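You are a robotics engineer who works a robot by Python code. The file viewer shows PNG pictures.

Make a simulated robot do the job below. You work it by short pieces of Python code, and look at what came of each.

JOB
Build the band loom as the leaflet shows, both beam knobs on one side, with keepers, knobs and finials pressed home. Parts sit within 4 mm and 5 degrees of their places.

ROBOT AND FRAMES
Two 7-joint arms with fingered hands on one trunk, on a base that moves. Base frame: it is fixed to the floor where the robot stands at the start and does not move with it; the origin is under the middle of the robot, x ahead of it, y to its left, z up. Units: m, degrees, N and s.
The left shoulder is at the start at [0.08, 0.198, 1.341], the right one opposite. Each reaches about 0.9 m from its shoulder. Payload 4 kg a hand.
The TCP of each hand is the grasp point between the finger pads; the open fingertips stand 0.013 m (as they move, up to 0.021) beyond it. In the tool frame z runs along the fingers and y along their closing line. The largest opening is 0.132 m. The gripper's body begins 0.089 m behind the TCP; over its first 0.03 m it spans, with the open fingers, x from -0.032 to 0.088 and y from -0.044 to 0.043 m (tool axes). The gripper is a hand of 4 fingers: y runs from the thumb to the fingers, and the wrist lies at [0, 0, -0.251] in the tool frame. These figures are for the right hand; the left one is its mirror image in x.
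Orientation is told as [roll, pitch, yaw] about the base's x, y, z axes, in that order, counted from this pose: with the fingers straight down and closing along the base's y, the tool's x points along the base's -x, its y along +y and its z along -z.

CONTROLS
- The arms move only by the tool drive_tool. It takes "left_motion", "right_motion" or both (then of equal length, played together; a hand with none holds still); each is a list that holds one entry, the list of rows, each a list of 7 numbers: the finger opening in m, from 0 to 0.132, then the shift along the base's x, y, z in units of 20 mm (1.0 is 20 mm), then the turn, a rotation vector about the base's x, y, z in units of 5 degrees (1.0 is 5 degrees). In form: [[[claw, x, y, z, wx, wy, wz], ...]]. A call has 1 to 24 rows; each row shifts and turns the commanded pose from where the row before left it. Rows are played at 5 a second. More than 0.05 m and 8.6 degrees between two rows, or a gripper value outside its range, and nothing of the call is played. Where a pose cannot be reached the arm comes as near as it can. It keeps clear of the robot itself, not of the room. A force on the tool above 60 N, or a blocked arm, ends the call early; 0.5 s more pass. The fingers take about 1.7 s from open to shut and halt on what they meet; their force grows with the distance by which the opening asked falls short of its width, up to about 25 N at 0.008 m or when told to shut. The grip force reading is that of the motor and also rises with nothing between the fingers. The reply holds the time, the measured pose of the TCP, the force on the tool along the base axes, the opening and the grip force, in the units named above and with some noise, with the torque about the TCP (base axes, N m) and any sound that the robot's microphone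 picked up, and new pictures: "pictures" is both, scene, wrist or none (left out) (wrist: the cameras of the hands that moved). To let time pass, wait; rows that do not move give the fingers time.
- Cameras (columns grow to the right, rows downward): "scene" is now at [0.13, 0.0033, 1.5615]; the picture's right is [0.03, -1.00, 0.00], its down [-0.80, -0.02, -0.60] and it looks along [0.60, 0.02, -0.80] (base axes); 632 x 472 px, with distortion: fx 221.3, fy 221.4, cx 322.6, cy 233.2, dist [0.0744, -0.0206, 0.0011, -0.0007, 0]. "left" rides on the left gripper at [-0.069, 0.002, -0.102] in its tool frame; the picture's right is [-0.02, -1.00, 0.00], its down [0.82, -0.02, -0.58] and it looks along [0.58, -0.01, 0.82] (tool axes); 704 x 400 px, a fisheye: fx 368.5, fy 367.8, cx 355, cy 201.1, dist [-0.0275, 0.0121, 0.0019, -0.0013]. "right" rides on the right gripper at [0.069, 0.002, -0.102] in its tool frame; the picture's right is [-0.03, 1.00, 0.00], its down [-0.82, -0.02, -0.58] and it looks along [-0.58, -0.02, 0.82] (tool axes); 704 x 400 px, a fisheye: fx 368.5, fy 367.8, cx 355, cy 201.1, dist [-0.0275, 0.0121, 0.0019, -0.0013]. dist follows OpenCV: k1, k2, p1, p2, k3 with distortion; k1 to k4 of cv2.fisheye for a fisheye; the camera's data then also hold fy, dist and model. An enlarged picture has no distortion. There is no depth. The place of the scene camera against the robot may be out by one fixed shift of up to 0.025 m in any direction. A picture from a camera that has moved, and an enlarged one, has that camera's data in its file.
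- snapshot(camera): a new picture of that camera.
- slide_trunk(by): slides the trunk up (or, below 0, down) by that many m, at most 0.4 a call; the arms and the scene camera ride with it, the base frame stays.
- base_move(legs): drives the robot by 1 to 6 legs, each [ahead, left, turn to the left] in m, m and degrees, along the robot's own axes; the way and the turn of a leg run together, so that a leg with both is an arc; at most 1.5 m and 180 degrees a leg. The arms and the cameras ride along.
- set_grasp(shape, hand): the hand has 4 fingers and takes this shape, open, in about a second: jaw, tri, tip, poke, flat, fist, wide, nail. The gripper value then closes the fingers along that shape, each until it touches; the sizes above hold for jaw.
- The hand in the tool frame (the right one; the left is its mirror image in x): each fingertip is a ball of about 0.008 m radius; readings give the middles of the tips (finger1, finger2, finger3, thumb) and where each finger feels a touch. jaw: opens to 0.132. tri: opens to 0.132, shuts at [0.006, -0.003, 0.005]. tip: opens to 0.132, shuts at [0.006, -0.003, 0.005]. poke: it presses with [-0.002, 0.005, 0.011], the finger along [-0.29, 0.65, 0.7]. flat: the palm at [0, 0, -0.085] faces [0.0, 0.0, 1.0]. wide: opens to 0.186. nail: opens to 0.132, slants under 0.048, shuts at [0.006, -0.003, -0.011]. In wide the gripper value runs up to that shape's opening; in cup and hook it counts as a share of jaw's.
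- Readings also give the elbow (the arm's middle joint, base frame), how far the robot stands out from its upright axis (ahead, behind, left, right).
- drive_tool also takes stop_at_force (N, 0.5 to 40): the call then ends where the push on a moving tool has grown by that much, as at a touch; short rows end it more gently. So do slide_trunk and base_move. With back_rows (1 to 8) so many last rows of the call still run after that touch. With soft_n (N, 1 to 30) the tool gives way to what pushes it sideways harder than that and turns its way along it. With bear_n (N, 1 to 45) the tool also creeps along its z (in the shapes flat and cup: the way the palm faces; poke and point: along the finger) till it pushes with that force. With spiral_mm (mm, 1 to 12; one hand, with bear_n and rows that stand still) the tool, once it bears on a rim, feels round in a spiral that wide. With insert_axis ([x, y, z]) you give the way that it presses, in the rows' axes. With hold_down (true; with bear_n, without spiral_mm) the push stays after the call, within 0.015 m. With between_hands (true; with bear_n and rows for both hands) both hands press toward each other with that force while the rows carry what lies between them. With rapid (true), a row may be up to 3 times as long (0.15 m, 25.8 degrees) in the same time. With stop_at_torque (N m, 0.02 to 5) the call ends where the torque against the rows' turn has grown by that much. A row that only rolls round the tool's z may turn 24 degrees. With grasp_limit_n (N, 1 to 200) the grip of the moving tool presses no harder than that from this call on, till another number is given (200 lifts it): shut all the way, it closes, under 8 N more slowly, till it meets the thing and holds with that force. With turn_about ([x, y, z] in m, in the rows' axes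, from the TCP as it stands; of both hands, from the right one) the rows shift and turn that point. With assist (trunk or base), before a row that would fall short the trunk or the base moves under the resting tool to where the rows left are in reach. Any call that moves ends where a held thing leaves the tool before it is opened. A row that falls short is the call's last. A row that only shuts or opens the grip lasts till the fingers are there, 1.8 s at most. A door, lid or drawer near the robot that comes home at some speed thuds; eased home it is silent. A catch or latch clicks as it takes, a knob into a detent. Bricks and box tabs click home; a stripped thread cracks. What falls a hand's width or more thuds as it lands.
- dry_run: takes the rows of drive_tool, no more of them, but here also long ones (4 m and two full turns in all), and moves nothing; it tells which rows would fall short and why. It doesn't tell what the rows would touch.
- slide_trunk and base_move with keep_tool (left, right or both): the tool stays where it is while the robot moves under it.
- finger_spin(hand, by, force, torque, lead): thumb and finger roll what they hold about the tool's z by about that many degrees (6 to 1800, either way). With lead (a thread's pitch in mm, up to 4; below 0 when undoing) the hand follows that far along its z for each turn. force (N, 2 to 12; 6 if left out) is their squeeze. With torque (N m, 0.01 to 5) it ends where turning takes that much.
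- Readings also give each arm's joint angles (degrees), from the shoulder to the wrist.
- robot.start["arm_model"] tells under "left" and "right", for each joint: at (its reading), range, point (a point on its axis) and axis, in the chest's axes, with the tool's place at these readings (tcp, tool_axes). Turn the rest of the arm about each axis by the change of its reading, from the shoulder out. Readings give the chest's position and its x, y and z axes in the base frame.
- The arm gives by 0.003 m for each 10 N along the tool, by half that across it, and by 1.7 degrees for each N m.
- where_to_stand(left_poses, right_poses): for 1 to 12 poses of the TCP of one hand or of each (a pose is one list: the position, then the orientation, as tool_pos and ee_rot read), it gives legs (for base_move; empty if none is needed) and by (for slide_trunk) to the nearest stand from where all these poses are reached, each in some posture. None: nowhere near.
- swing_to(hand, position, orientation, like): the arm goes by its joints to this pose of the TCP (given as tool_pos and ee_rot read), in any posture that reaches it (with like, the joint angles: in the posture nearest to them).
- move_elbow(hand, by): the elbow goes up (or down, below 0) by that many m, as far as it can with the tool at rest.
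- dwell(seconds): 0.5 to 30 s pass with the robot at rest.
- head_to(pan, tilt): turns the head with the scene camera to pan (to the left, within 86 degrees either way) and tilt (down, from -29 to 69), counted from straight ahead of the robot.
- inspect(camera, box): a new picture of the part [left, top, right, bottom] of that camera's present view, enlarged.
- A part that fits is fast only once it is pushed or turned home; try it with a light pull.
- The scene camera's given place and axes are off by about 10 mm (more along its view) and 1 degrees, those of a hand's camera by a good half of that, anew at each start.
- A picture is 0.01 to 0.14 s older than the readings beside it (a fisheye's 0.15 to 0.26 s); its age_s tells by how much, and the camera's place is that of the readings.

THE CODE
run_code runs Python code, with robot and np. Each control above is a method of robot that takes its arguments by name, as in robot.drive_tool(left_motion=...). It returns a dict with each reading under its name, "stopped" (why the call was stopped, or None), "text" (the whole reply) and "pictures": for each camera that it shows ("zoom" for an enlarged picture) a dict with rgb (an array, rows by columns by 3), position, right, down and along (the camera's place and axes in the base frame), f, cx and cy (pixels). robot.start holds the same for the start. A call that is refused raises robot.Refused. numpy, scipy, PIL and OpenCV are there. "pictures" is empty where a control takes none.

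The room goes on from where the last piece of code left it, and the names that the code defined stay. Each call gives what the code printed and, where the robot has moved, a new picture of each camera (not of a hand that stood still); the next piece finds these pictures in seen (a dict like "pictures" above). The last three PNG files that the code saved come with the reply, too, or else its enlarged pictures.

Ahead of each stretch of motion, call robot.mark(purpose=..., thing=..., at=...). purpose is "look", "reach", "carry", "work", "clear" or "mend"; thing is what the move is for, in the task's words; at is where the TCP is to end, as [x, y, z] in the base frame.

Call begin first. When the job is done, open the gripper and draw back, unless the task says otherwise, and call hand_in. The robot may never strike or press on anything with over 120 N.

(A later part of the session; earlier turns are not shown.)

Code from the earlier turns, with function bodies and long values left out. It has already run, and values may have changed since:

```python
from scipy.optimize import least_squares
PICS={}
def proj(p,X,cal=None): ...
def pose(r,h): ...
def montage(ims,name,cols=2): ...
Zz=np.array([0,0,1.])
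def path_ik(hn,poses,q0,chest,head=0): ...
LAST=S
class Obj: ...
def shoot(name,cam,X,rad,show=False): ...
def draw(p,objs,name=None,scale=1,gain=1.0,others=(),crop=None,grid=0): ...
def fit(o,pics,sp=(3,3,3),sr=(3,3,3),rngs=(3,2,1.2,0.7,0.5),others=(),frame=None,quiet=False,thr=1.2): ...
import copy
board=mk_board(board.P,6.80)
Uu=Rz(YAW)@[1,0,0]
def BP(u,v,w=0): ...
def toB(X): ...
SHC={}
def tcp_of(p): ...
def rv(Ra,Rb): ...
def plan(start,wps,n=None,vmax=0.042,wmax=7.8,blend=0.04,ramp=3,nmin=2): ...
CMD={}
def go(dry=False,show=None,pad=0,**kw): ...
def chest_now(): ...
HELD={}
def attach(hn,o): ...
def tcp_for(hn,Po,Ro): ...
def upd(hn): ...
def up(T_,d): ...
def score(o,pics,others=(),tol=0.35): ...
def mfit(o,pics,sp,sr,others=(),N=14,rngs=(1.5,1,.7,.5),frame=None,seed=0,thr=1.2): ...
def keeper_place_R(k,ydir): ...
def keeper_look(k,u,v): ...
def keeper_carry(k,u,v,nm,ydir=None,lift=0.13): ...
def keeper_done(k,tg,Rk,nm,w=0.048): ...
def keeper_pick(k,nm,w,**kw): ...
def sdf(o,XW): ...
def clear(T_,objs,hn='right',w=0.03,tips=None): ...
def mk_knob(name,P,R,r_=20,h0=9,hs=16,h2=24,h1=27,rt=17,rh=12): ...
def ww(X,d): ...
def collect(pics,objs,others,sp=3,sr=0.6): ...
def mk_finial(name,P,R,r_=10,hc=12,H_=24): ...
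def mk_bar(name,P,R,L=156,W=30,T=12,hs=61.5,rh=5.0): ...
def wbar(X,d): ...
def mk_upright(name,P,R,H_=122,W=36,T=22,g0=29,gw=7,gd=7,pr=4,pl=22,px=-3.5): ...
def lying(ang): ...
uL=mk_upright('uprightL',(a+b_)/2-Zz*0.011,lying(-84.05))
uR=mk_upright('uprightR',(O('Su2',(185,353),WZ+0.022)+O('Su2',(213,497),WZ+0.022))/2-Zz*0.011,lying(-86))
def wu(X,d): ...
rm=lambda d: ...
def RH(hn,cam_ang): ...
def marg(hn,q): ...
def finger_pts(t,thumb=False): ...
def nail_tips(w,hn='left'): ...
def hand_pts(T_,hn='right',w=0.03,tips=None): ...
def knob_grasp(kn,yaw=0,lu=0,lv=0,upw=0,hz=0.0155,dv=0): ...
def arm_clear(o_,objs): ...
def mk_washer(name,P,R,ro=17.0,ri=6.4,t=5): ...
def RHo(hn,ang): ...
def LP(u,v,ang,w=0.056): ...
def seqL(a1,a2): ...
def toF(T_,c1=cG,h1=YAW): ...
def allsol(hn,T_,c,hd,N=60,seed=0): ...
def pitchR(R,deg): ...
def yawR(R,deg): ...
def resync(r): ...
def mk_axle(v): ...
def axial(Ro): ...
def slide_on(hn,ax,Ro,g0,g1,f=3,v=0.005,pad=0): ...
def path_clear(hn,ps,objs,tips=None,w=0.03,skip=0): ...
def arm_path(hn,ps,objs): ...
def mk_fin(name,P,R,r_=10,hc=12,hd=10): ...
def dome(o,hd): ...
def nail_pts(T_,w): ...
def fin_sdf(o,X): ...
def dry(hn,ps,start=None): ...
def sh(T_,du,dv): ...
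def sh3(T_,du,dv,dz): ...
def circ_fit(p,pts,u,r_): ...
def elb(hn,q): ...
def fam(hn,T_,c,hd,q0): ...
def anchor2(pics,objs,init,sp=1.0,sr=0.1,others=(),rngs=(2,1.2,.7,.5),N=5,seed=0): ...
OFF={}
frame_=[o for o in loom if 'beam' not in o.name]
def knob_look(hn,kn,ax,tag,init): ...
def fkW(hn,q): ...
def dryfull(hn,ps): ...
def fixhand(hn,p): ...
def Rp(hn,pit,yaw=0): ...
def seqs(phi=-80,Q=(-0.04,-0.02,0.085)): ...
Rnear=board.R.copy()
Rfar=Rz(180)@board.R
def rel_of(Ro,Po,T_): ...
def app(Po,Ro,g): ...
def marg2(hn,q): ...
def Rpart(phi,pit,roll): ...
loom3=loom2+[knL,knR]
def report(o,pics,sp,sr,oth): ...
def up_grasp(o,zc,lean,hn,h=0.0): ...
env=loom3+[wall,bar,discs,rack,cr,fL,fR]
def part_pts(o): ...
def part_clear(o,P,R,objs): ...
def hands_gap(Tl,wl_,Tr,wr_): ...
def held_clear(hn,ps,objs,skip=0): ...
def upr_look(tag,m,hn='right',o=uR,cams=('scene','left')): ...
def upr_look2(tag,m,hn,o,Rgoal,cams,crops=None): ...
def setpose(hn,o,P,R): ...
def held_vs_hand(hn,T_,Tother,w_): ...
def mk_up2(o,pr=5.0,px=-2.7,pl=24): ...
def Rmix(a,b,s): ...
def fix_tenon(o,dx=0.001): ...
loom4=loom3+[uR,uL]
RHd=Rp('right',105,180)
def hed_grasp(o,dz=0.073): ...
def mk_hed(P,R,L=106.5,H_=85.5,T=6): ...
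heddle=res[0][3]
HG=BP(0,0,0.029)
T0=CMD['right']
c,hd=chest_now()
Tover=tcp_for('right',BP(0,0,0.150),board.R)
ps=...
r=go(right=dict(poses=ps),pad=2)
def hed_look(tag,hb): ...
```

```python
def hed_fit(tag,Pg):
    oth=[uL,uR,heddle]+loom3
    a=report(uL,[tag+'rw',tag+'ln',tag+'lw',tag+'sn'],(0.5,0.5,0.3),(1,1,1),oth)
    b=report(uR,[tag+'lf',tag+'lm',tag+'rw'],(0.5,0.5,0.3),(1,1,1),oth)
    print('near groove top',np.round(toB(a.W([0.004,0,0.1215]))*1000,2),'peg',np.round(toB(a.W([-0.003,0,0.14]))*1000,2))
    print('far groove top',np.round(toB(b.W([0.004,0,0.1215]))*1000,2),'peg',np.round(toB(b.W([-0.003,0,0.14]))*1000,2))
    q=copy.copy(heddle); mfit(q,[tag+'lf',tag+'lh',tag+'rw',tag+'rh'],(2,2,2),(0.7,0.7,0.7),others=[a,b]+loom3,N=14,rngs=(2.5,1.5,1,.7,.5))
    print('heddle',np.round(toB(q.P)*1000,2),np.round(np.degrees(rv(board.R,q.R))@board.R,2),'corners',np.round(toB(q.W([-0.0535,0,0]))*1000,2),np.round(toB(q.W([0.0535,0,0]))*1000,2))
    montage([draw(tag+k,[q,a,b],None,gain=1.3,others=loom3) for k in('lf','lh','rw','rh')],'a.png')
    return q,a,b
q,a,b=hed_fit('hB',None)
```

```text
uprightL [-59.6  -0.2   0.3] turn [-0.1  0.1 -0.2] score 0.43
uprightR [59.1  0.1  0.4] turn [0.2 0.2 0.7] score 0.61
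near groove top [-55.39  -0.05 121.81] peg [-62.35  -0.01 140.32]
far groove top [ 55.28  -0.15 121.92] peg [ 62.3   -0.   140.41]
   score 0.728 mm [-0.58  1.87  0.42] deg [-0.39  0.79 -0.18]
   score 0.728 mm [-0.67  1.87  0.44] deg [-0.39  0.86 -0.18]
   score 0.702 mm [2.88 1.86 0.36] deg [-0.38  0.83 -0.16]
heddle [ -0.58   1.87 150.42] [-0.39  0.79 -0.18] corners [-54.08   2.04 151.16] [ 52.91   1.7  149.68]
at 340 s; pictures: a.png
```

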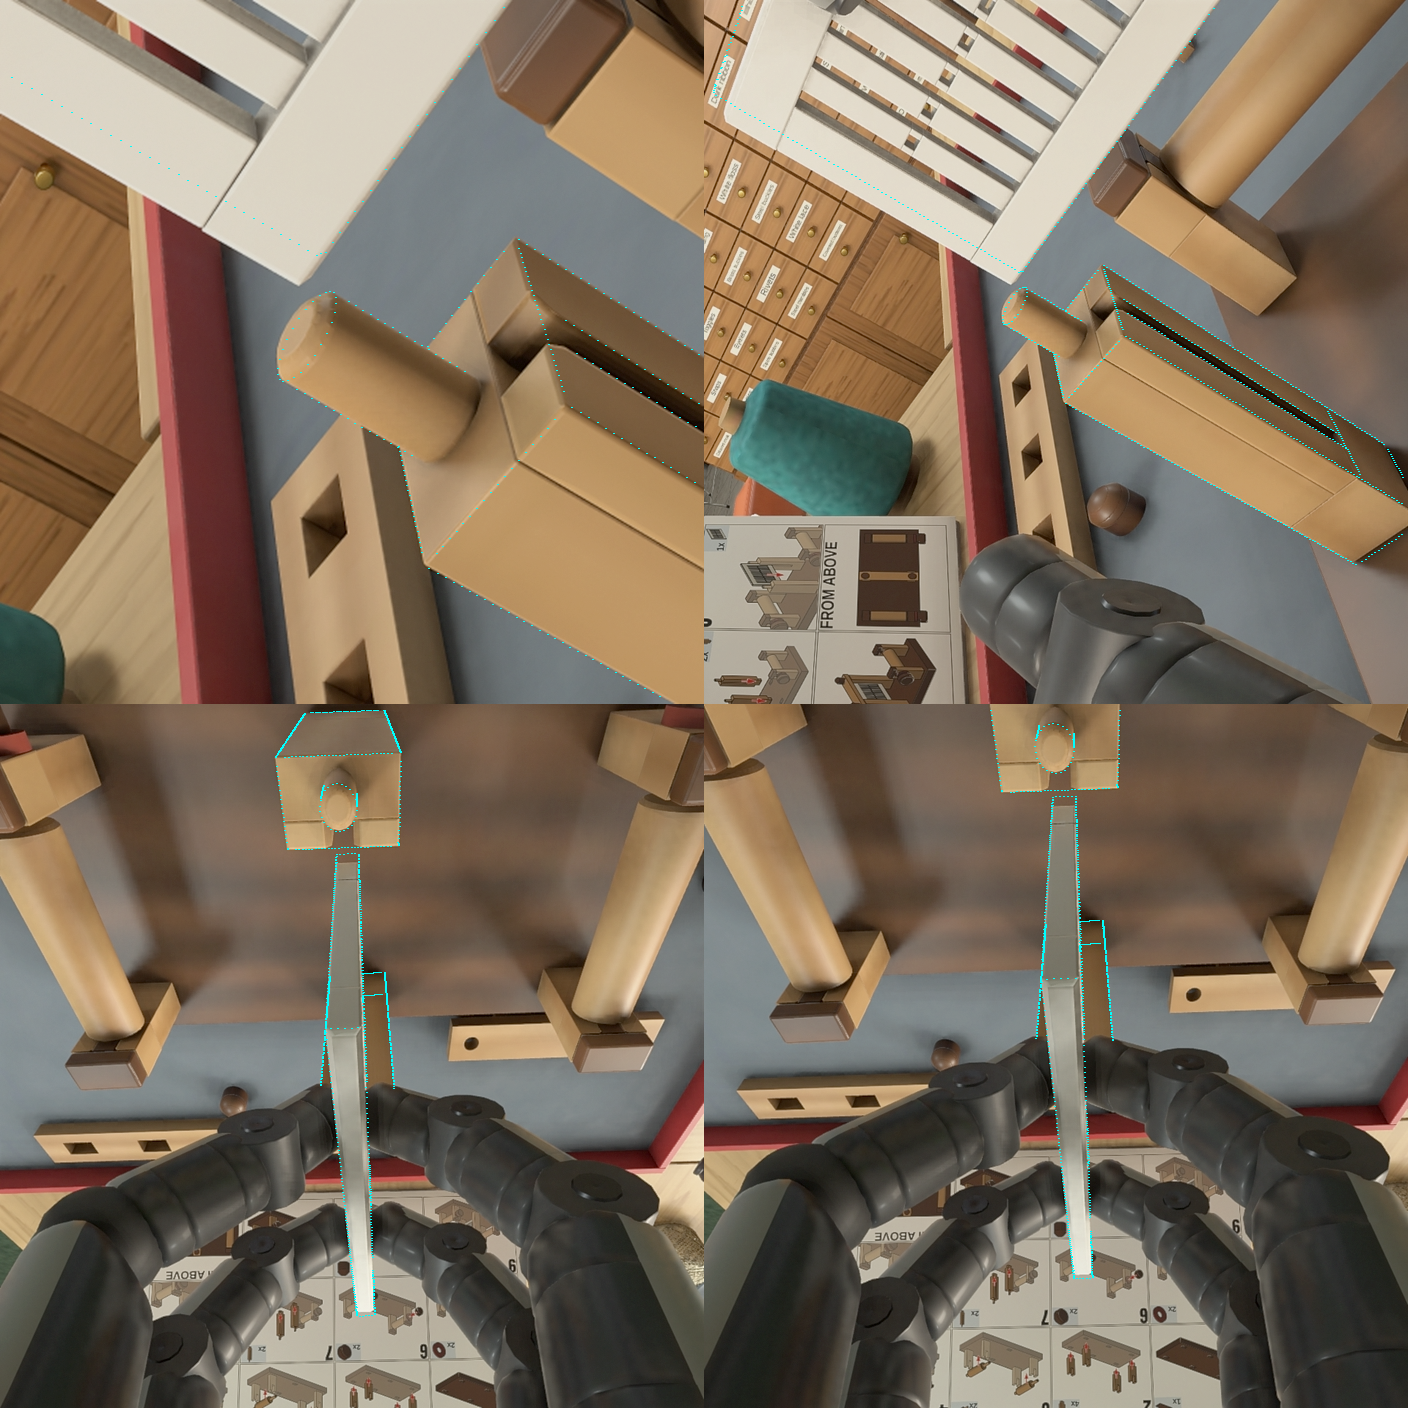

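```python
import io,contextlib
res=[]
pics=['hBlf','hBlh','hBrw','hBrh','hBrn']
for L_ in(106,107,108,109):
    for H_ in(83,84,85,86):
        z=mk_hed(BP(0.0029,0.0019,0.1504),q.R,L=L_,H_=H_)
        fit(z,pics,(1,1,1),(0.7,0.7,0.7),rngs=(1.2,.7,.5),others=[a,b]+loom3,frame=board.R,quiet=True)
        res.append((score(z,pics,[a,b]+loom3),L_,H_,z))
res.sort(key=lambda x:-x[0])
for s,L_,H_,z in res[:8]: print(round(s,3),L_,H_,np.round(toB(z.P)*1000,2),np.round(np.degrees(rv(board.R,z.R))@board.R,2))
z=res[0][3]
shoot('hBlt','left',z.W([0.05,0,0.075]),0.025)
shoot('hBrb','right',z.W([-0.0535,0,0.0]),0.03)
montage([draw(k,[z,a,b],None,gain=1.0,others=loom3) for k in('hBlf','hBlt','hBrb','hBrh')],'a.png')
```

```text
0.795 109 84 [  1.87   1.85 150.34] [-0.31  0.85 -0.12]
0.78 109 85 [  1.85   1.84 150.34] [-0.36  0.88 -0.13]
0.775 109 86 [  1.9    1.83 150.36] [-0.4   0.79 -0.13]
0.768 109 83 [  1.74   1.86 150.42] [-0.27  1.08 -0.11]
0.745 108 84 [  2.31   1.86 150.36] [-0.29  0.91 -0.08]
0.742 106 85 [  3.33   1.85 150.33] [-0.35  0.9  -0.14]
0.736 106 86 [  3.39   1.84 150.34] [-0.4   0.79 -0.14]
0.73 106 84 [  3.31   1.86 150.37] [-0.31  0.95 -0.13]
at 340 s; pictures: a.png
```

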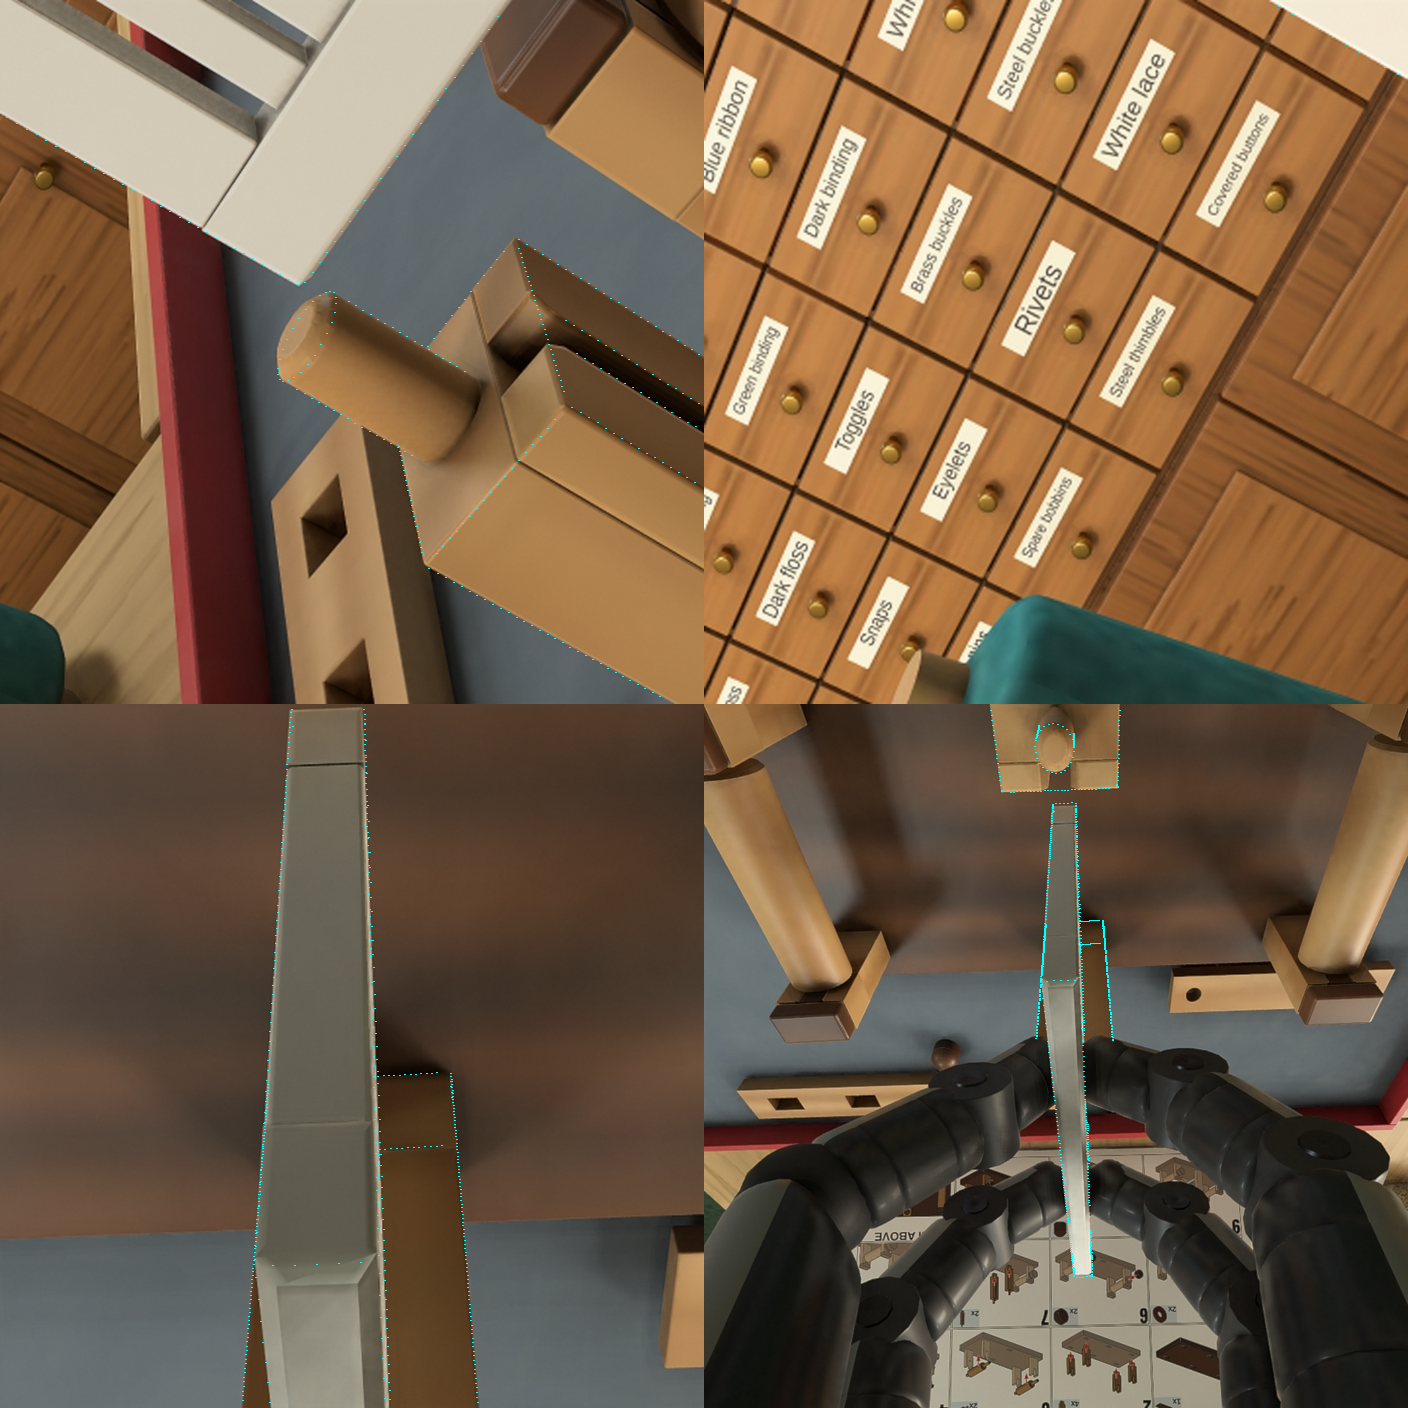

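```python
res=[]
pics=['hBlf','hBlh','hBrw','hBrh','hBrn','hBrb']
for L_ in(108.5,109,109.5,110,110.5):
    for H_ in(83.5,84,84.5):
        z=mk_hed(BP(0.0019,0.0019,0.1504),q.R,L=L_,H_=H_)
        fit(z,pics,(1,1,1),(0.7,0.7,0.7),rngs=(1.2,.7,.5),others=[a,b]+loom3,frame=board.R,quiet=True)
        res.append((score(z,pics,[a,b]+loom3,tol=0.25),L_,H_,z))
res.sort(key=lambda x:-x[0])
for s,L_,H_,z in res[:8]: print(round(s,3),L_,H_,np.round(toB(z.P)*1000,2),np.round(np.degrees(rv(board.R,z.R))@board.R,2))
print(uR.boxes,uR.cyls, uR.segs[:12])
shoot('hBg','left',b.W([0.004,0,0.1215]),0.016)
draw('hBg',[b],'a.png',gain=1.3)
```

```text
0.745 109.5 84.5 [  1.57   1.82 150.35] [-0.37  0.95 -0.17]
0.745 110 84.5 [  1.27   1.82 150.43] [-0.37  1.07 -0.19]
0.734 110.5 84.5 [  1.09   1.82 150.38] [-0.39  0.99 -0.22]
0.733 109.5 84 [  1.53   1.83 150.44] [-0.35  1.03 -0.17]
0.731 110 84 [  1.33   1.82 150.41] [-0.37  0.98 -0.19]
0.721 110.5 84 [  1.12   1.82 150.4 ] [-0.38  0.96 -0.22]
0.716 109 84.5 [  1.79   1.82 150.37] [-0.36  0.98 -0.14]
0.715 109 84 [  1.87   1.83 150.34] [-0.34  0.86 -0.14]
[(array([-0.0109, -0.018 ,  0.    ]), array([0.0109, 0.018 , 0.1215])), (array([-0.005, -0.012, -0.017]), array([0.007, 0.012, 0.   ]))] [(0.005, 0.1215, 0.143, array([-0.003,  0.   ]))] [(array([-0.0109, -0.018 ,  0.    ]), array([ 0.0109, -0.018 ,  0.    ])), (array([-0.0109, -0.018 ,  0.1215]), array([ 0.0109, -0.018 ,  0.1215])), (array([-0.0109,  0.018 ,  0.    ]), array([0.0109, 0.018 , 0.    ])), (array([-0.0109,  0.018 ,  0.1215]), array([0.0109, 0.018 , 0.1215])), (array([-0.0109, -0.018 ,  0.    ]), array([-0.0109,  0.018 ,  0.    ])), (array([ 0.0109, -0.018 ,  0.    ]), array([0.0109, 0.018 , 0.    ])), (array([-0.0109, -0.018 ,  0.1215]), array([-0.0109,  0.018 ,  0.1215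])), (array([ 0.0109, -0.018 ,  0.1215]), array([0.0109, 0.018 , 0.1215])), (array([-0.0109, -0.018 ,  0.    ]), array([-0.0109, -0.018 ,  0.1215])), (array([-0.0109,  0.018 ,  0.    ]), array([-0.0109,  0.018 ,  0.1215])), (array([ 0.0109, -0.018 ,  0.    ]), array([ 0.0109, -0.018 ,  0.1215])), (array([0.0109, 0.018 , 0.    ]), array([0.0109, 0.018 , 0.1215]))]
at 340 s; pictures: a.png
```

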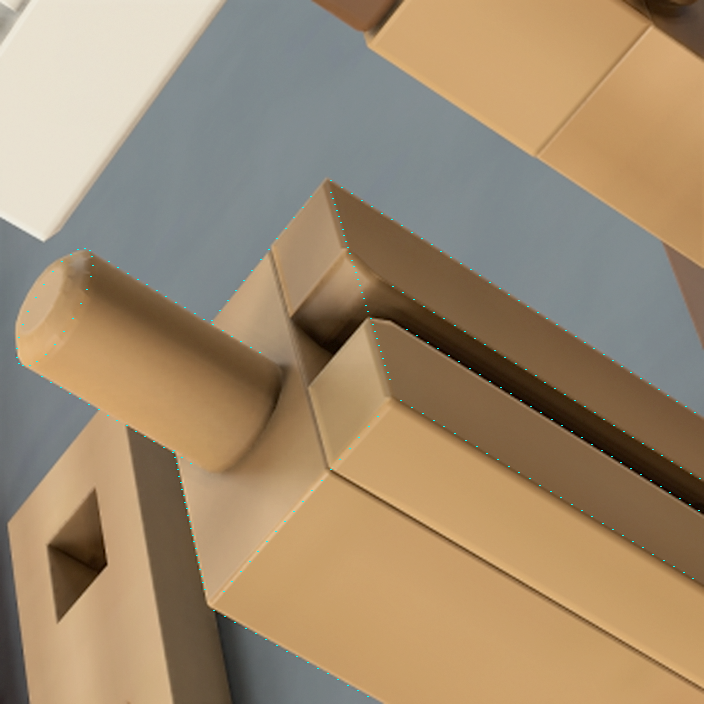

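```python
def bp_w(pn,uv,w):
    p=PICS[pn]
    s=least_squares(lambda x:proj(p,np.array([BP(x[0]/1000,x[1]/1000,w/1000)]))[0]-np.array(uv,float),[0,0]); return np.round(s.x,2)
for uv in[(272,251),(291,315),(309,390),(329,468),(390,398),(327,181),(345,250),(371,319),(210,604)]:
    print(uv,bp_w('hBg',uv,121.9))
# near upright from the right camera: a large box shows beyond the raw frame
pz=PICS['hBrh']
im=draw('hBrh',[a],'a.png',scale=4,crop=(270,0,440,130),gain=1.2)
im=draw('hBrw',[a],'b.png',scale=4,crop=(260,30,420,170),gain=1.2)
```

```text
(272, 251) [ 55.63 -17.19]
(291, 315) [55.28 -6.02]
(309, 390) [55.29  5.76]
(329, 468) [55.18 17.51]
(390, 398) [48.36 17.22]
(327, 181) [ 48.77 -17.58]
(345, 250) [48.81 -6.16]
(371, 319) [48.16  5.75]
(210, 604) [69.46 18.06]
at 340 s; pictures: a.png, b.png
```

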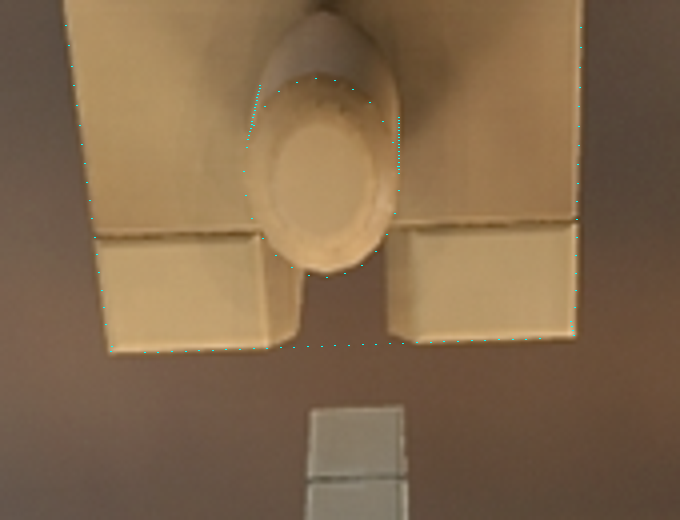

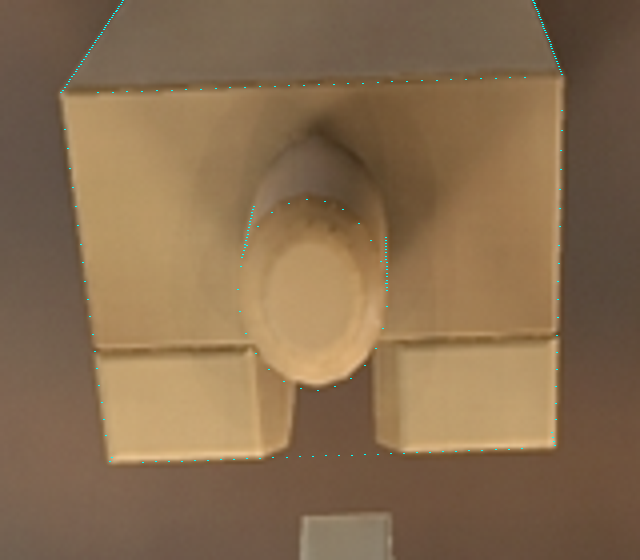

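```python
for uv in[(97,349),(252,346),(402,338),(557,334),(110,462),(556,447),(63,93),(563,75)]:
    print(uv,bp_w('hBrw',(260+(uv[0]+.5)/4-.5,30+(uv[1]+.5)/4-.5),121.8))
z=mk_hed(BP(0.0015,0.0018,0.1504),q.R,L=109.6,H_=84.3)
fit(z,pics,(1,1,1),(0.7,0.7,0.7),rngs=(1.2,.7,.5),others=[a,b]+loom3,frame=board.R,quiet=True)
print(np.round(toB(z.P)*1000,2),np.round(np.degrees(rv(board.R,z.R))@board.R,2))
P_,R_=tcp_of(PICS['hBrw'])
print('tcp true',np.round(toB(P_)*1000,2),'cmd',np.round(toB(CMD['right'][0])*1000,2),np.round(np.degrees(rv(CMD['right'][1],R_))@board.R,2))
```

```text
(97, 349) [-55.84 -17.79]
(252, 346) [-55.65  -5.73]
(402, 338) [-55.77   5.95]
(557, 334) [-55.63  17.99]
(110, 462) [-48.62 -17.97]
(556, 447) [-48.45  18.08]
(63, 93) [-70.37 -17.75]
(563, 75) [-70.23  18.08]
[  1.47   1.82 150.39] [-0.36  1.04 -0.17]
tcp true [ -0.37   2.76 226.89] cmd [ -0.02   0.7  227.63] [-0.08  0.09 -0.12]
at 340 s; pictures: none, as the robot has not moved
```

```python
heddle=z; uL.P,uL.R=a.P,a.R; uR.P,uR.R=b.P,b.R
CMD['right']=(P_,R_); attach('right',heddle)
HG=BP(-0.0002,-0.0001,0.029)
r=go(right=dict(wps=[tcp_for('right',HG+Zz*0.116,board.R),tcp_for('right',HG+Zz*0.0965,board.R)],blend=0.003,vmax=0.008,wmax=0.6,ramp=2),pad=2)
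upd('right')
def hed_look(tag,hb):
    oth=[uL,uR,heddle]+loom3
    shoot(tag+'lw','left',board.P,0.19); shoot(tag+'lm','left',BP(0.03,0,0.08),0.09); shoot(tag+'lf','left',BP(0.055,0,hb),0.025); shoot(tag+'lh','left',BP(0,0,hb+0.02),0.07); shoot(tag+'ln','left',BP(-0.05,0,0.07),0.06)
    anchor2([tag+k for k in('lw','lm','ln')],[board],OFF.get('left',(0,0,0)),sp=1.0,sr=0.1,others=oth,N=6)
    shoot(tag+'rw','right',BP(0.02,0,0.05),0.15); shoot(tag+'rh','right',heddle.W([-0.03,0,0.06]),0.06); shoot(tag+'rf','right',BP(0.07,0,0.0),0.12); shoot(tag+'rb','right',heddle.W([-0.0545,0,0.01]),0.04)
    anchor2([tag+k for k in('rw','rf')],frame_,OFF.get('right',(0,0,0)),sp=1.5,sr=0.15,others=oth,N=8)
    q=copy.copy(heddle); mfit(q,[tag+'lf',tag+'lh',tag+'rw',tag+'rh',tag+'rb'],(1,1,1),(0.5,0.5,0.5),others=[uL,uR]+loom3,N=12,rngs=(2,1.2,.7,.5))
    print('heddle',np.round(toB(q.P)*1000,2),np.round(np.degrees(rv(board.R,q.R))@board.R,2),'corners',np.round(toB(q.W([-0.0548,0,0]))*1000,2),np.round(toB(q.W([0.0548,0,0]))*1000,2))
    montage([draw(tag+k,[q,uL,uR],None,gain=1.1,others=loom3) for k in('lf','lh','rw','rb')],'a.png')
    return q
q=hed_look('hC',0.125)
```

```text
in hand mm [18.29 -1.65 74.28]
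t=342.3 stopped=None
 right: P=[0.539, 0.1712, 1.1144] rot=[1.0, -16.0, 6.4] F=[0.9, 0.1, -0.8] T=[0.03, 0.01, -0.03] w=0.0016 g=14.2 q=[-47.5, -1.3, 63.5, 61.3, 110.6, 144.6, 74.5]
  left_mean force: [-0.57, -0.2, 0.0]
  right_mean force: [0.01, 0.24, -0.36]
  right_touch: [[0.0178, 0.0021, 0.0042], [-0.0177, 0.003, 0.0049], [-0.0174, -0.0031, 0.0046], [0.0187, -0.0029, 0.0044]]
  right joints allow a turn about the tool's z of: [110.0, -260.0]
  stops so far: 3
  right in board mm [ -4.   -2.2 202.3] minus aim mm [-0.6 -2.5  0.3] deg [ 0.06  0.25 -0.15]
anchor ('left', 342.3) mm [-0.63 -0.27 -3.66] deg [-0.01 -0.   -0.05] n 342 med 0.04 score 311
anchor ('right', 342.3) mm [-0.94  1.42 -0.67] deg [-0.05 -0.09  0.05] n 1132 med 0.17 score 642
   score 0.859 mm [-1.11 -1.21  1.1 ] deg [ 0.02 -0.1  -0.34]
   score 0.859 mm [-1.1  -1.21  1.09] deg [ 0.02 -0.11 -0.34]
   score 0.858 mm [-1.09 -1.21  1.08] deg [ 0.02 -0.13 -0.33]
heddle [ -1.31  -1.31 126.6 ] [ 0.02 -0.1  -0.34] corners [-56.11  -0.99 126.51] [ 53.49  -1.63 126.7 ]
at 342 s; pictures: scene, right, a.png
```

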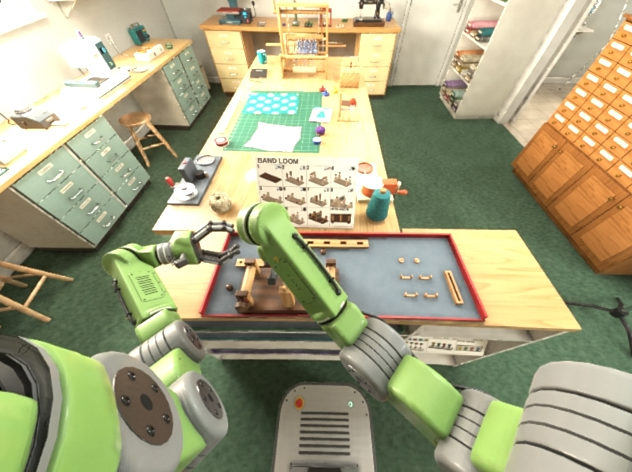

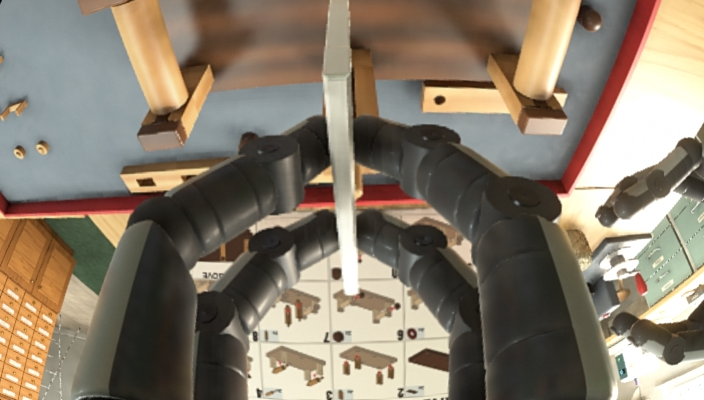

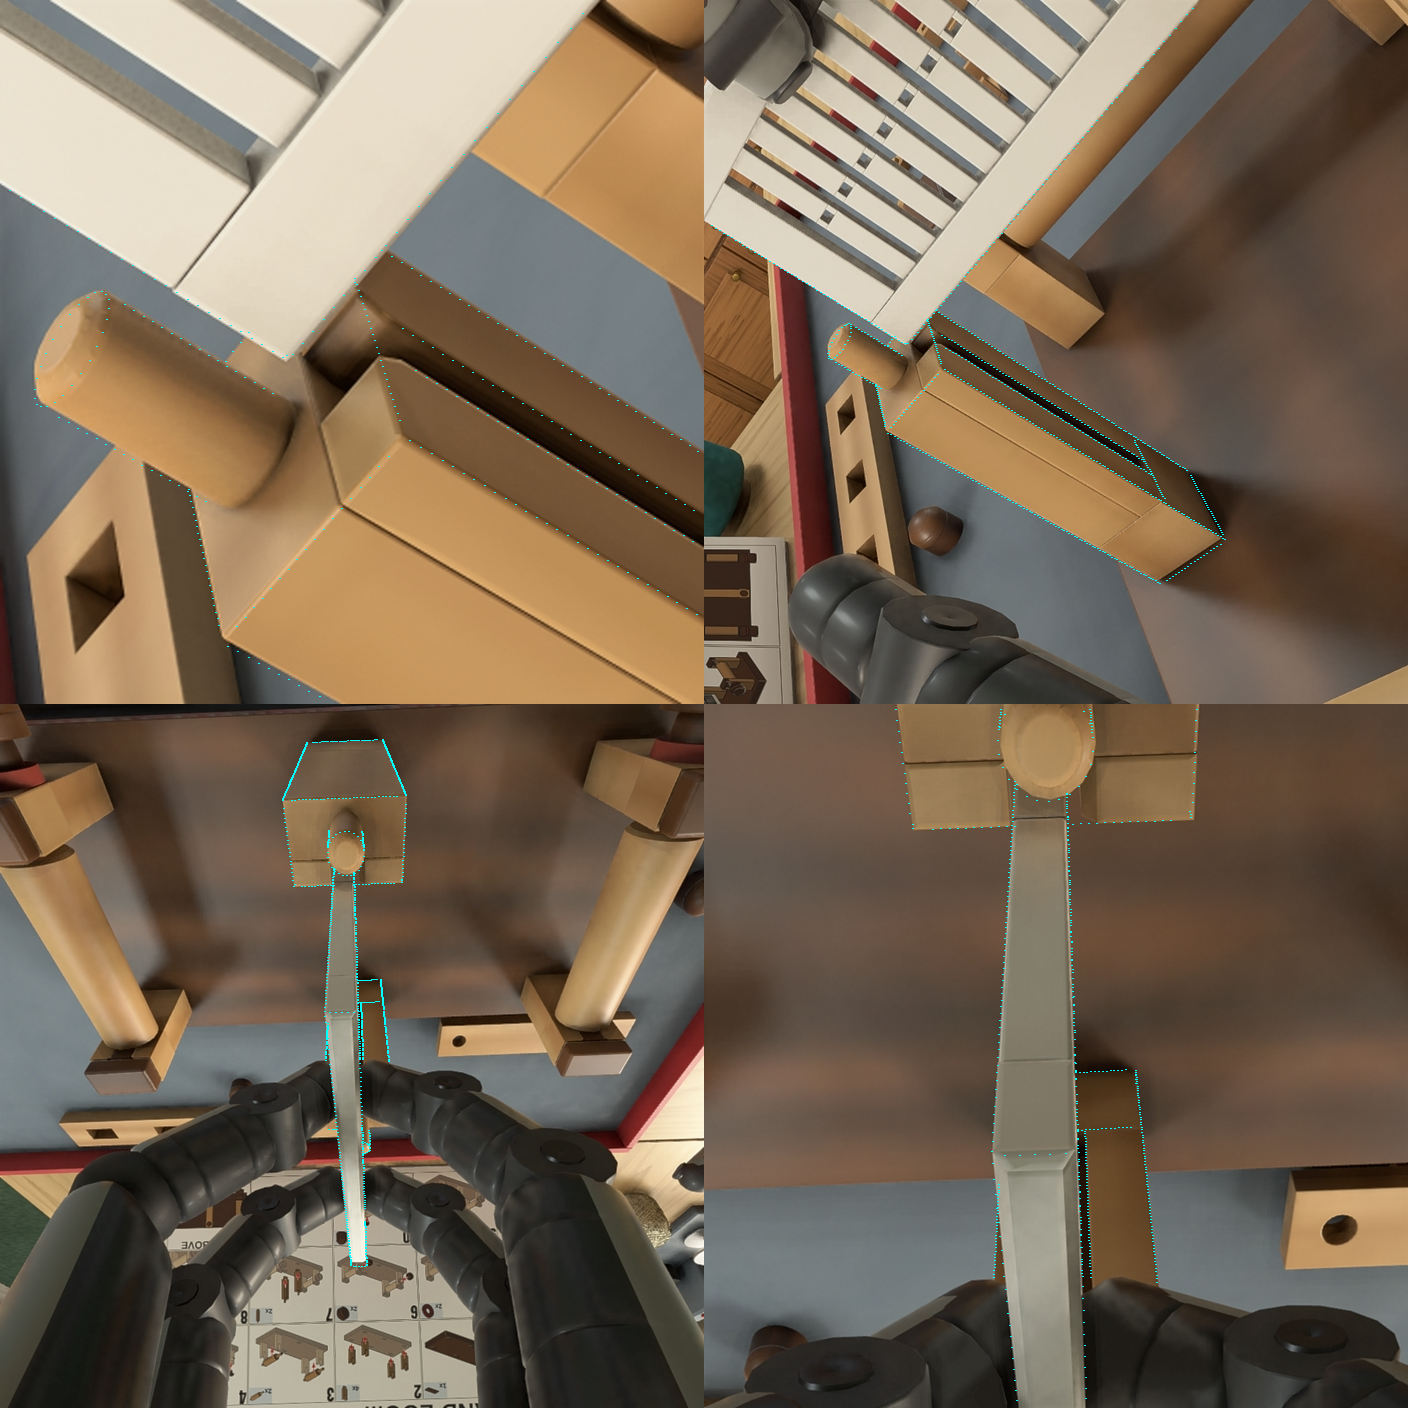

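```python
setpose('right',heddle,q.P,q.R)
r=go(right=dict(wps=[tcp_for('right',HG+Zz*0.0955+Uu*0.0002,board.R),tcp_for('right',HG+Zz*0.084+Uu*0.0002,board.R)],blend=0.001,vmax=0.003,wmax=0.4,ramp=1),stop_at_force=3)
P,R=pose(r,'right'); o_,p_,r_=HELD['right']; print(np.round(toB(P+R@p_)*1000,1), r.get('heard'))
upd('right')
if r['stopped']: q=hed_look('hD',0.122)
else:
    shoot('hDl','left',BP(0.055,0,0.12),0.03); shoot('hDr','right',heddle.W([-0.0545,0,0.02]),0.05)
    montage([draw(k,[],None,gain=1.1) for k in('hDl','hDr')],'a.png')
```

```text
t=343.8 stopped=stopped in row 5 (right hand): the force on the tool changed by as much as was asked; the commanded pose now lies on the row's line, as far along as the tool got
 right: P=[0.5409, 0.1734, 1.1104] rot=[0.9, -16.0, 6.8] F=[0.7, 0.0, 0.4] T=[-0.01, 0.01, 0.0] w=0.0023 g=14.0 q=[-47.4, -0.8, 62.4, 61.5, 111.4, 143.8, 74.6]
  right_touch: [[0.0176, 0.0025, 0.0035], [-0.0179, 0.0022, 0.0049], [-0.0178, -0.002, 0.005], [0.0191, -0.0036, 0.0045]]
  right joints allow a turn about the tool's z of: [110.0, -260.0]
  stops so far: 3
  stopped in row 5 (right hand): the force on the tool changed by as much as was asked; the commanded pose now lies on the row's line, as far along as the tool got
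  right in board mm [ -1.9  -0.2 198.3] minus aim mm [ 1.4 -0.6  8.8] deg [-0.04  0.25  0.22]
[  1.   -0.7 121.8] None
anchor ('left', 343.8) mm [-1.14 -1.23 -3.48] deg [ 0.09 -0.02  0.01] n 364 med 0.04 score 313
anchor ('right', 343.8) mm [-0.62 -0.42 -1.3 ] deg [-0.16 -0.23 -0.09] n 1147 med 0.19 score 622
   score 0.802 mm [0.23 0.12 1.23] deg [-0.27 -1.14  0.02]
   score 0.802 mm [0.22 0.13 1.24] deg [-0.27 -1.13  0.02]
   score 0.802 mm [0.22 0.13 1.24] deg [-0.27 -1.14  0.03]
heddle [  1.26  -0.57 123.04] [-0.31 -0.88  0.24] corners [-53.54  -0.8  122.2 ] [ 56.05  -0.33 123.89]
at 344 s; pictures: scene, right, a.png
```

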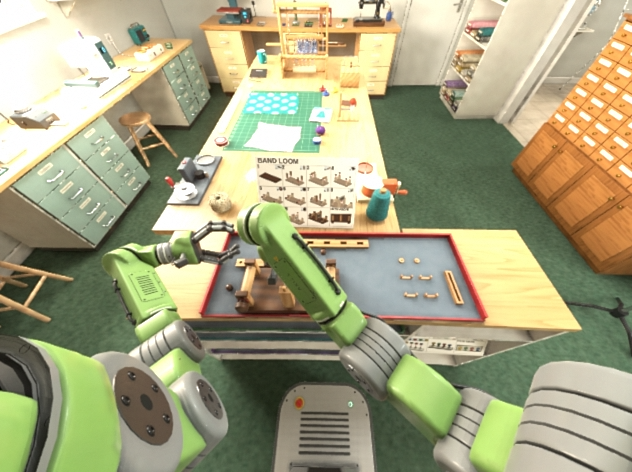

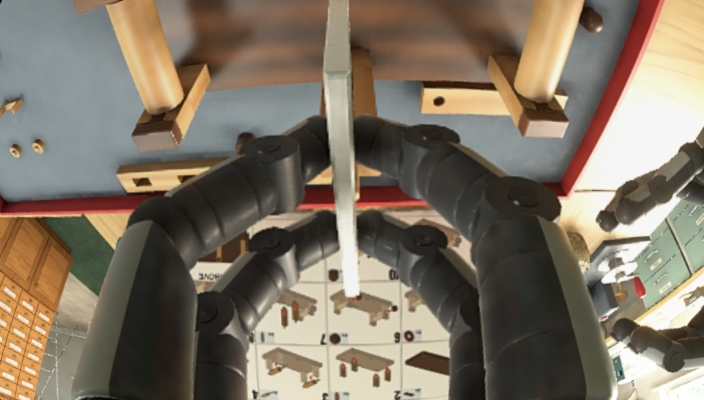

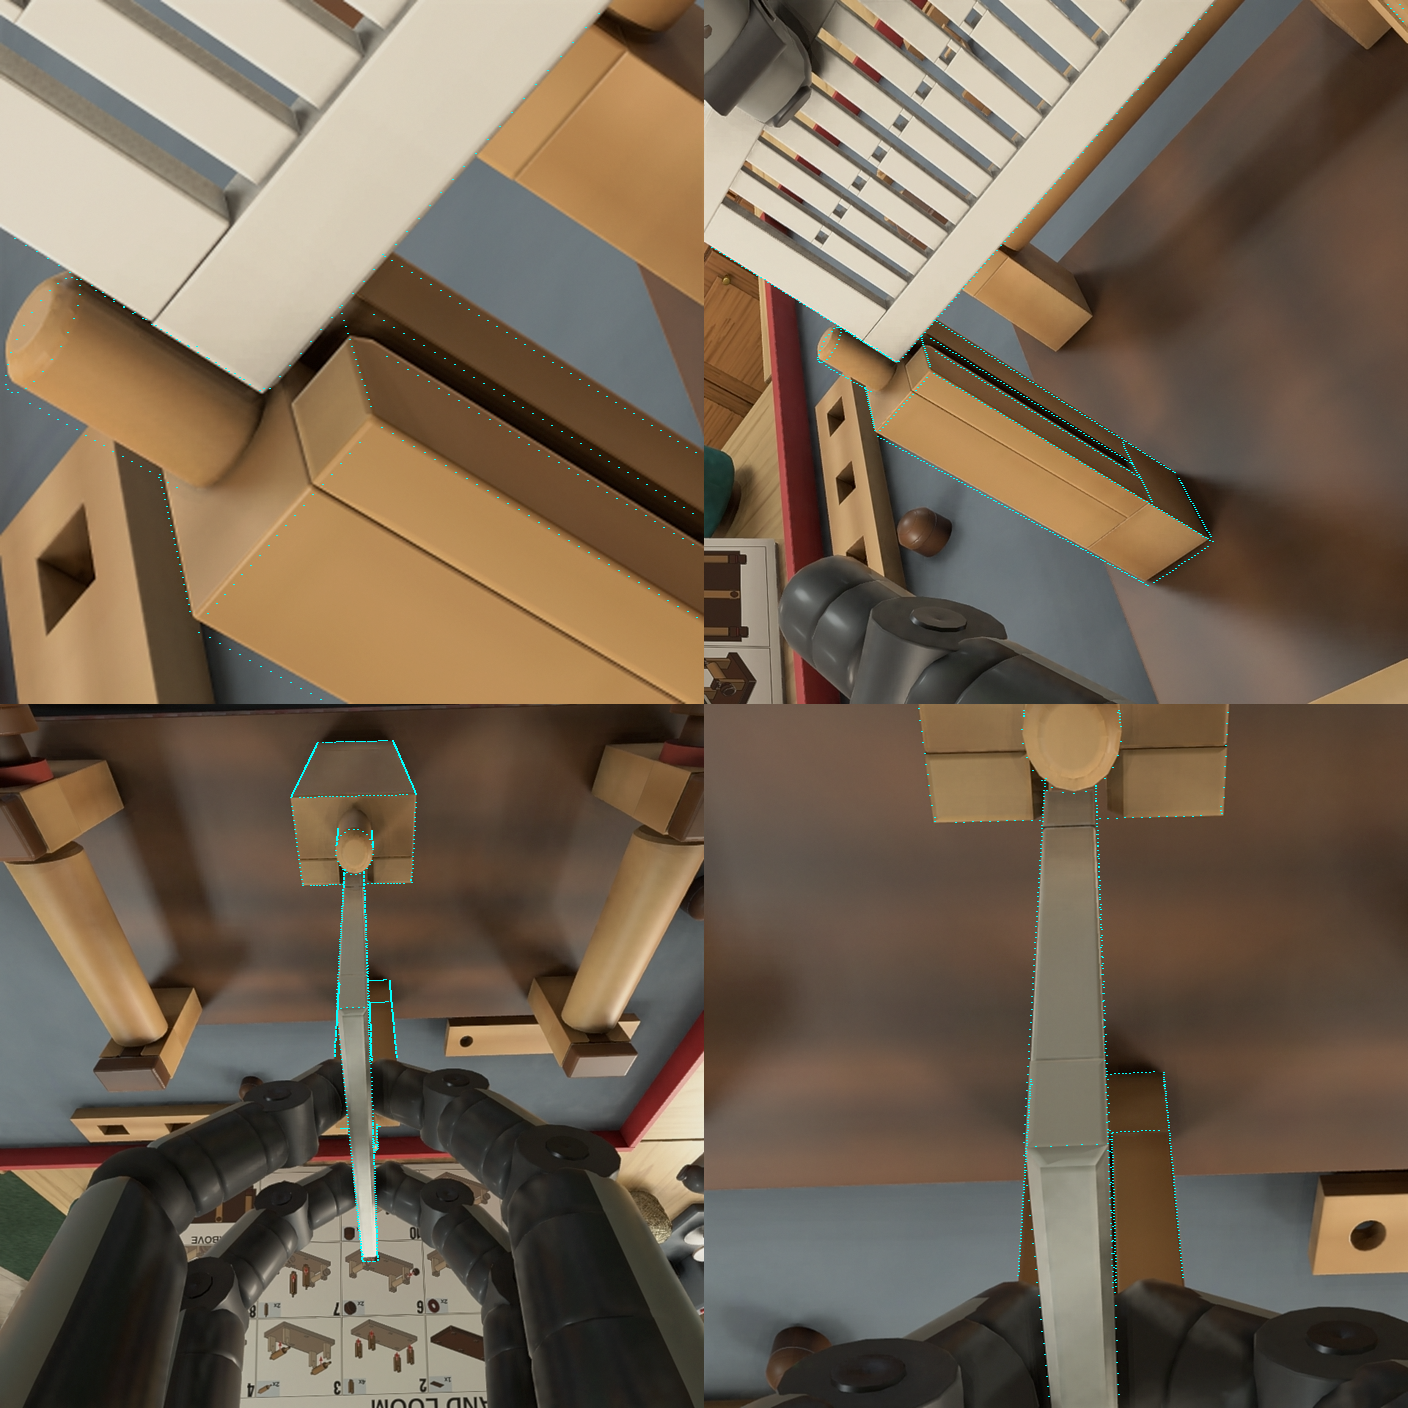

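```python
oth=[uL,uR,q]+loom3
for tag in('hB','hC','hD'):
    a=report(uL,[tag+'rw',tag+'rh',tag+'ln',tag+'lw'],(0.5,0.5,0.3),(1,1,1),oth)
    b=report(uR,[tag+'lf',tag+'lm',tag+'lh',tag+'rw'],(0.5,0.5,0.3),(1,1,1),oth)
    print(tag,'near back',np.round(toB(a.W([0.0037,0,0.1215]))*1000,2),'far back',np.round(toB(b.W([0.004,0,0.1215]))*1000,2),'tcp',np.round(toB(tcp_of(PICS[tag+'rw'])[0])*1000,2),np.round(np.degrees(rv(RHd,tcp_of(PICS[tag+'rw'])[1]))@board.R,2),'left',np.round(toB(tcp_of(PICS[tag+'lw'])[0])*1000,2))
montage([draw('hD'+k,[q,a,b,board],None,gain=1.2,others=loom3) for k in('lf','lw','lm','ln')],'a.png')
```

```text
uprightL [-59.6  -0.1   0.4] turn [ 0. -0.  0.] score 0.49
uprightR [59.2 -0.2  0.5] turn [-0.2 -0.1  0. ] score 0.62
hB near back [-55.7   -0.03 121.94] far back [ 55.23  -0.04 122.01] tcp [ -0.37   2.76 226.89] [ 0.54 -0.22 -0.16] left [ 63.19 161.61 205.45]
uprightL [-59.6  -0.1   0.5] turn [-0.1 -0.  -0. ] score 0.51
uprightR [59.2 -0.4  0.9] turn [-0.4 -0.2  0.1] score 0.57
hC near back [-55.69   0.19 121.99] far back [ 54.88   0.19 122.38] tcp [ -4.24  -0.9  202.32] [ 0.91 -1.1  -0.16] left [ 62.83 160.83 205.63]
uprightL [-59.6  -0.2   0.5] turn [-0. -0.  0.] score 0.49
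uprightR [59.  -0.5  0.5] turn [ 0.3 -0.1 -0.2] score 0.58
hD near back [-55.75   0.03 121.98] far back [ 55.04  -1.38 122.01] tcp [ -2.09   0.21 198.28] [ 0.82 -1.15  0.37] left [ 62.89 160.06 205.51]
at 344 s; pictures: a.png
```

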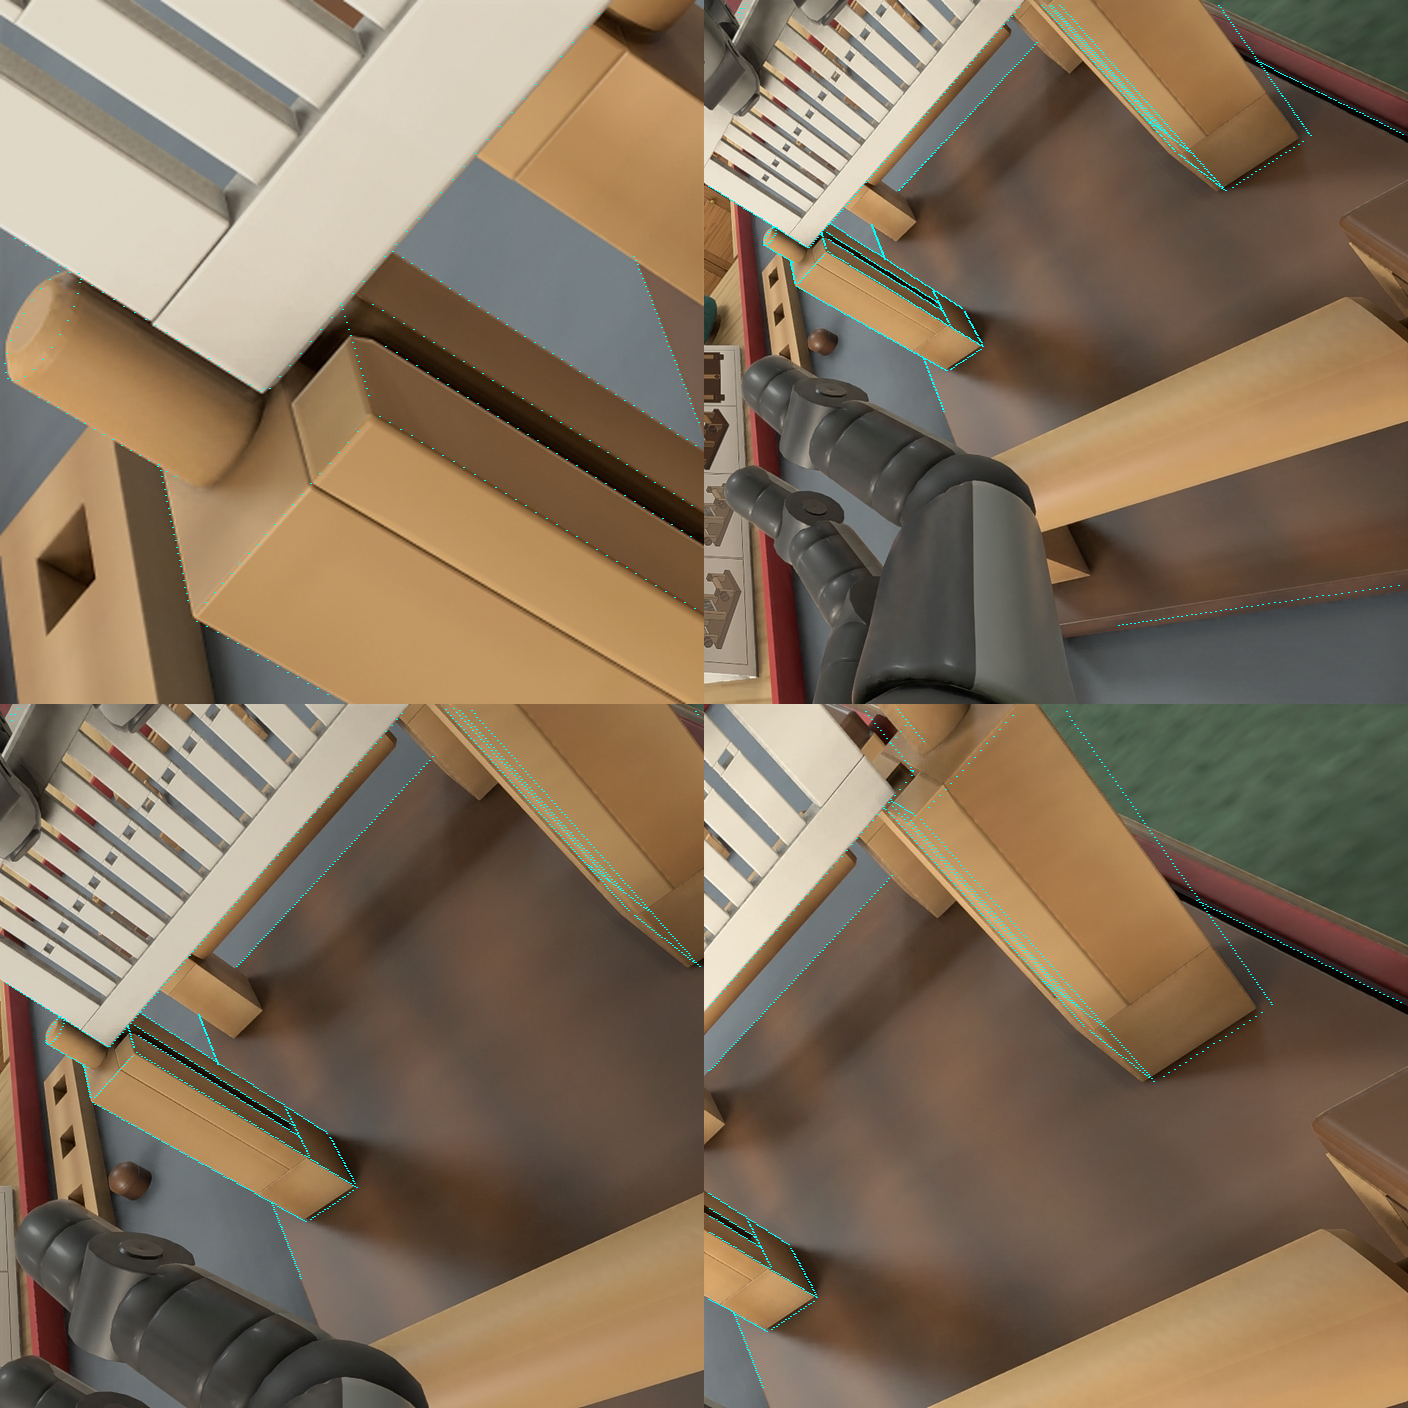

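```python
for tag in('hB','hC','hD'):
    best=None
    for v0 in(0,2,4,6):
        with contextlib.redirect_stdout(io.StringIO()) as s_:
            anchor2([tag+k for k in('lw','lm','ln','lf')],[board,uL,uR],(0,v0,-3.5),sp=1.5,sr=0.2,others=[q]+loom3,N=5)
        t_=s_.getvalue().strip(); sc=int(t_.split()[-1])
        if best is None or sc>best[0]: best=(sc,SHC[PICS[tag+'lw']['shot']].copy(),t_)
    SHC[PICS[tag+'lw']['shot']]=best[1]; print(best[2],np.round(toB(tcp_of(PICS[tag+'lw'])[0])*1000,2))
montage([draw('hD'+k,[q,uL,uR,board]+frame_,None,gain=1.2,others=loom3) for k in('lf','lw','lm','ln')],'a.png')
```

```text
anchor ('left', 340.4) mm [-2.31  4.02 -2.49] deg [-0.14 -0.03  0.04] n 2255 med 0.17 score 1326 [ 61.37 165.16 207.01]
anchor ('left', 342.3) mm [-2.45  3.82 -2.37] deg [-0.13 -0.05  0.04] n 2283 med 0.17 score 1329 [ 61.15 164.99 207.15]
anchor ('left', 343.8) mm [-0.56  0.59 -4.09] deg [-0.09  0.05 -0.05] n 1929 med 0.09 score 1272 [ 63.35 161.66 204.99]
at 344 s; pictures: a.png
```

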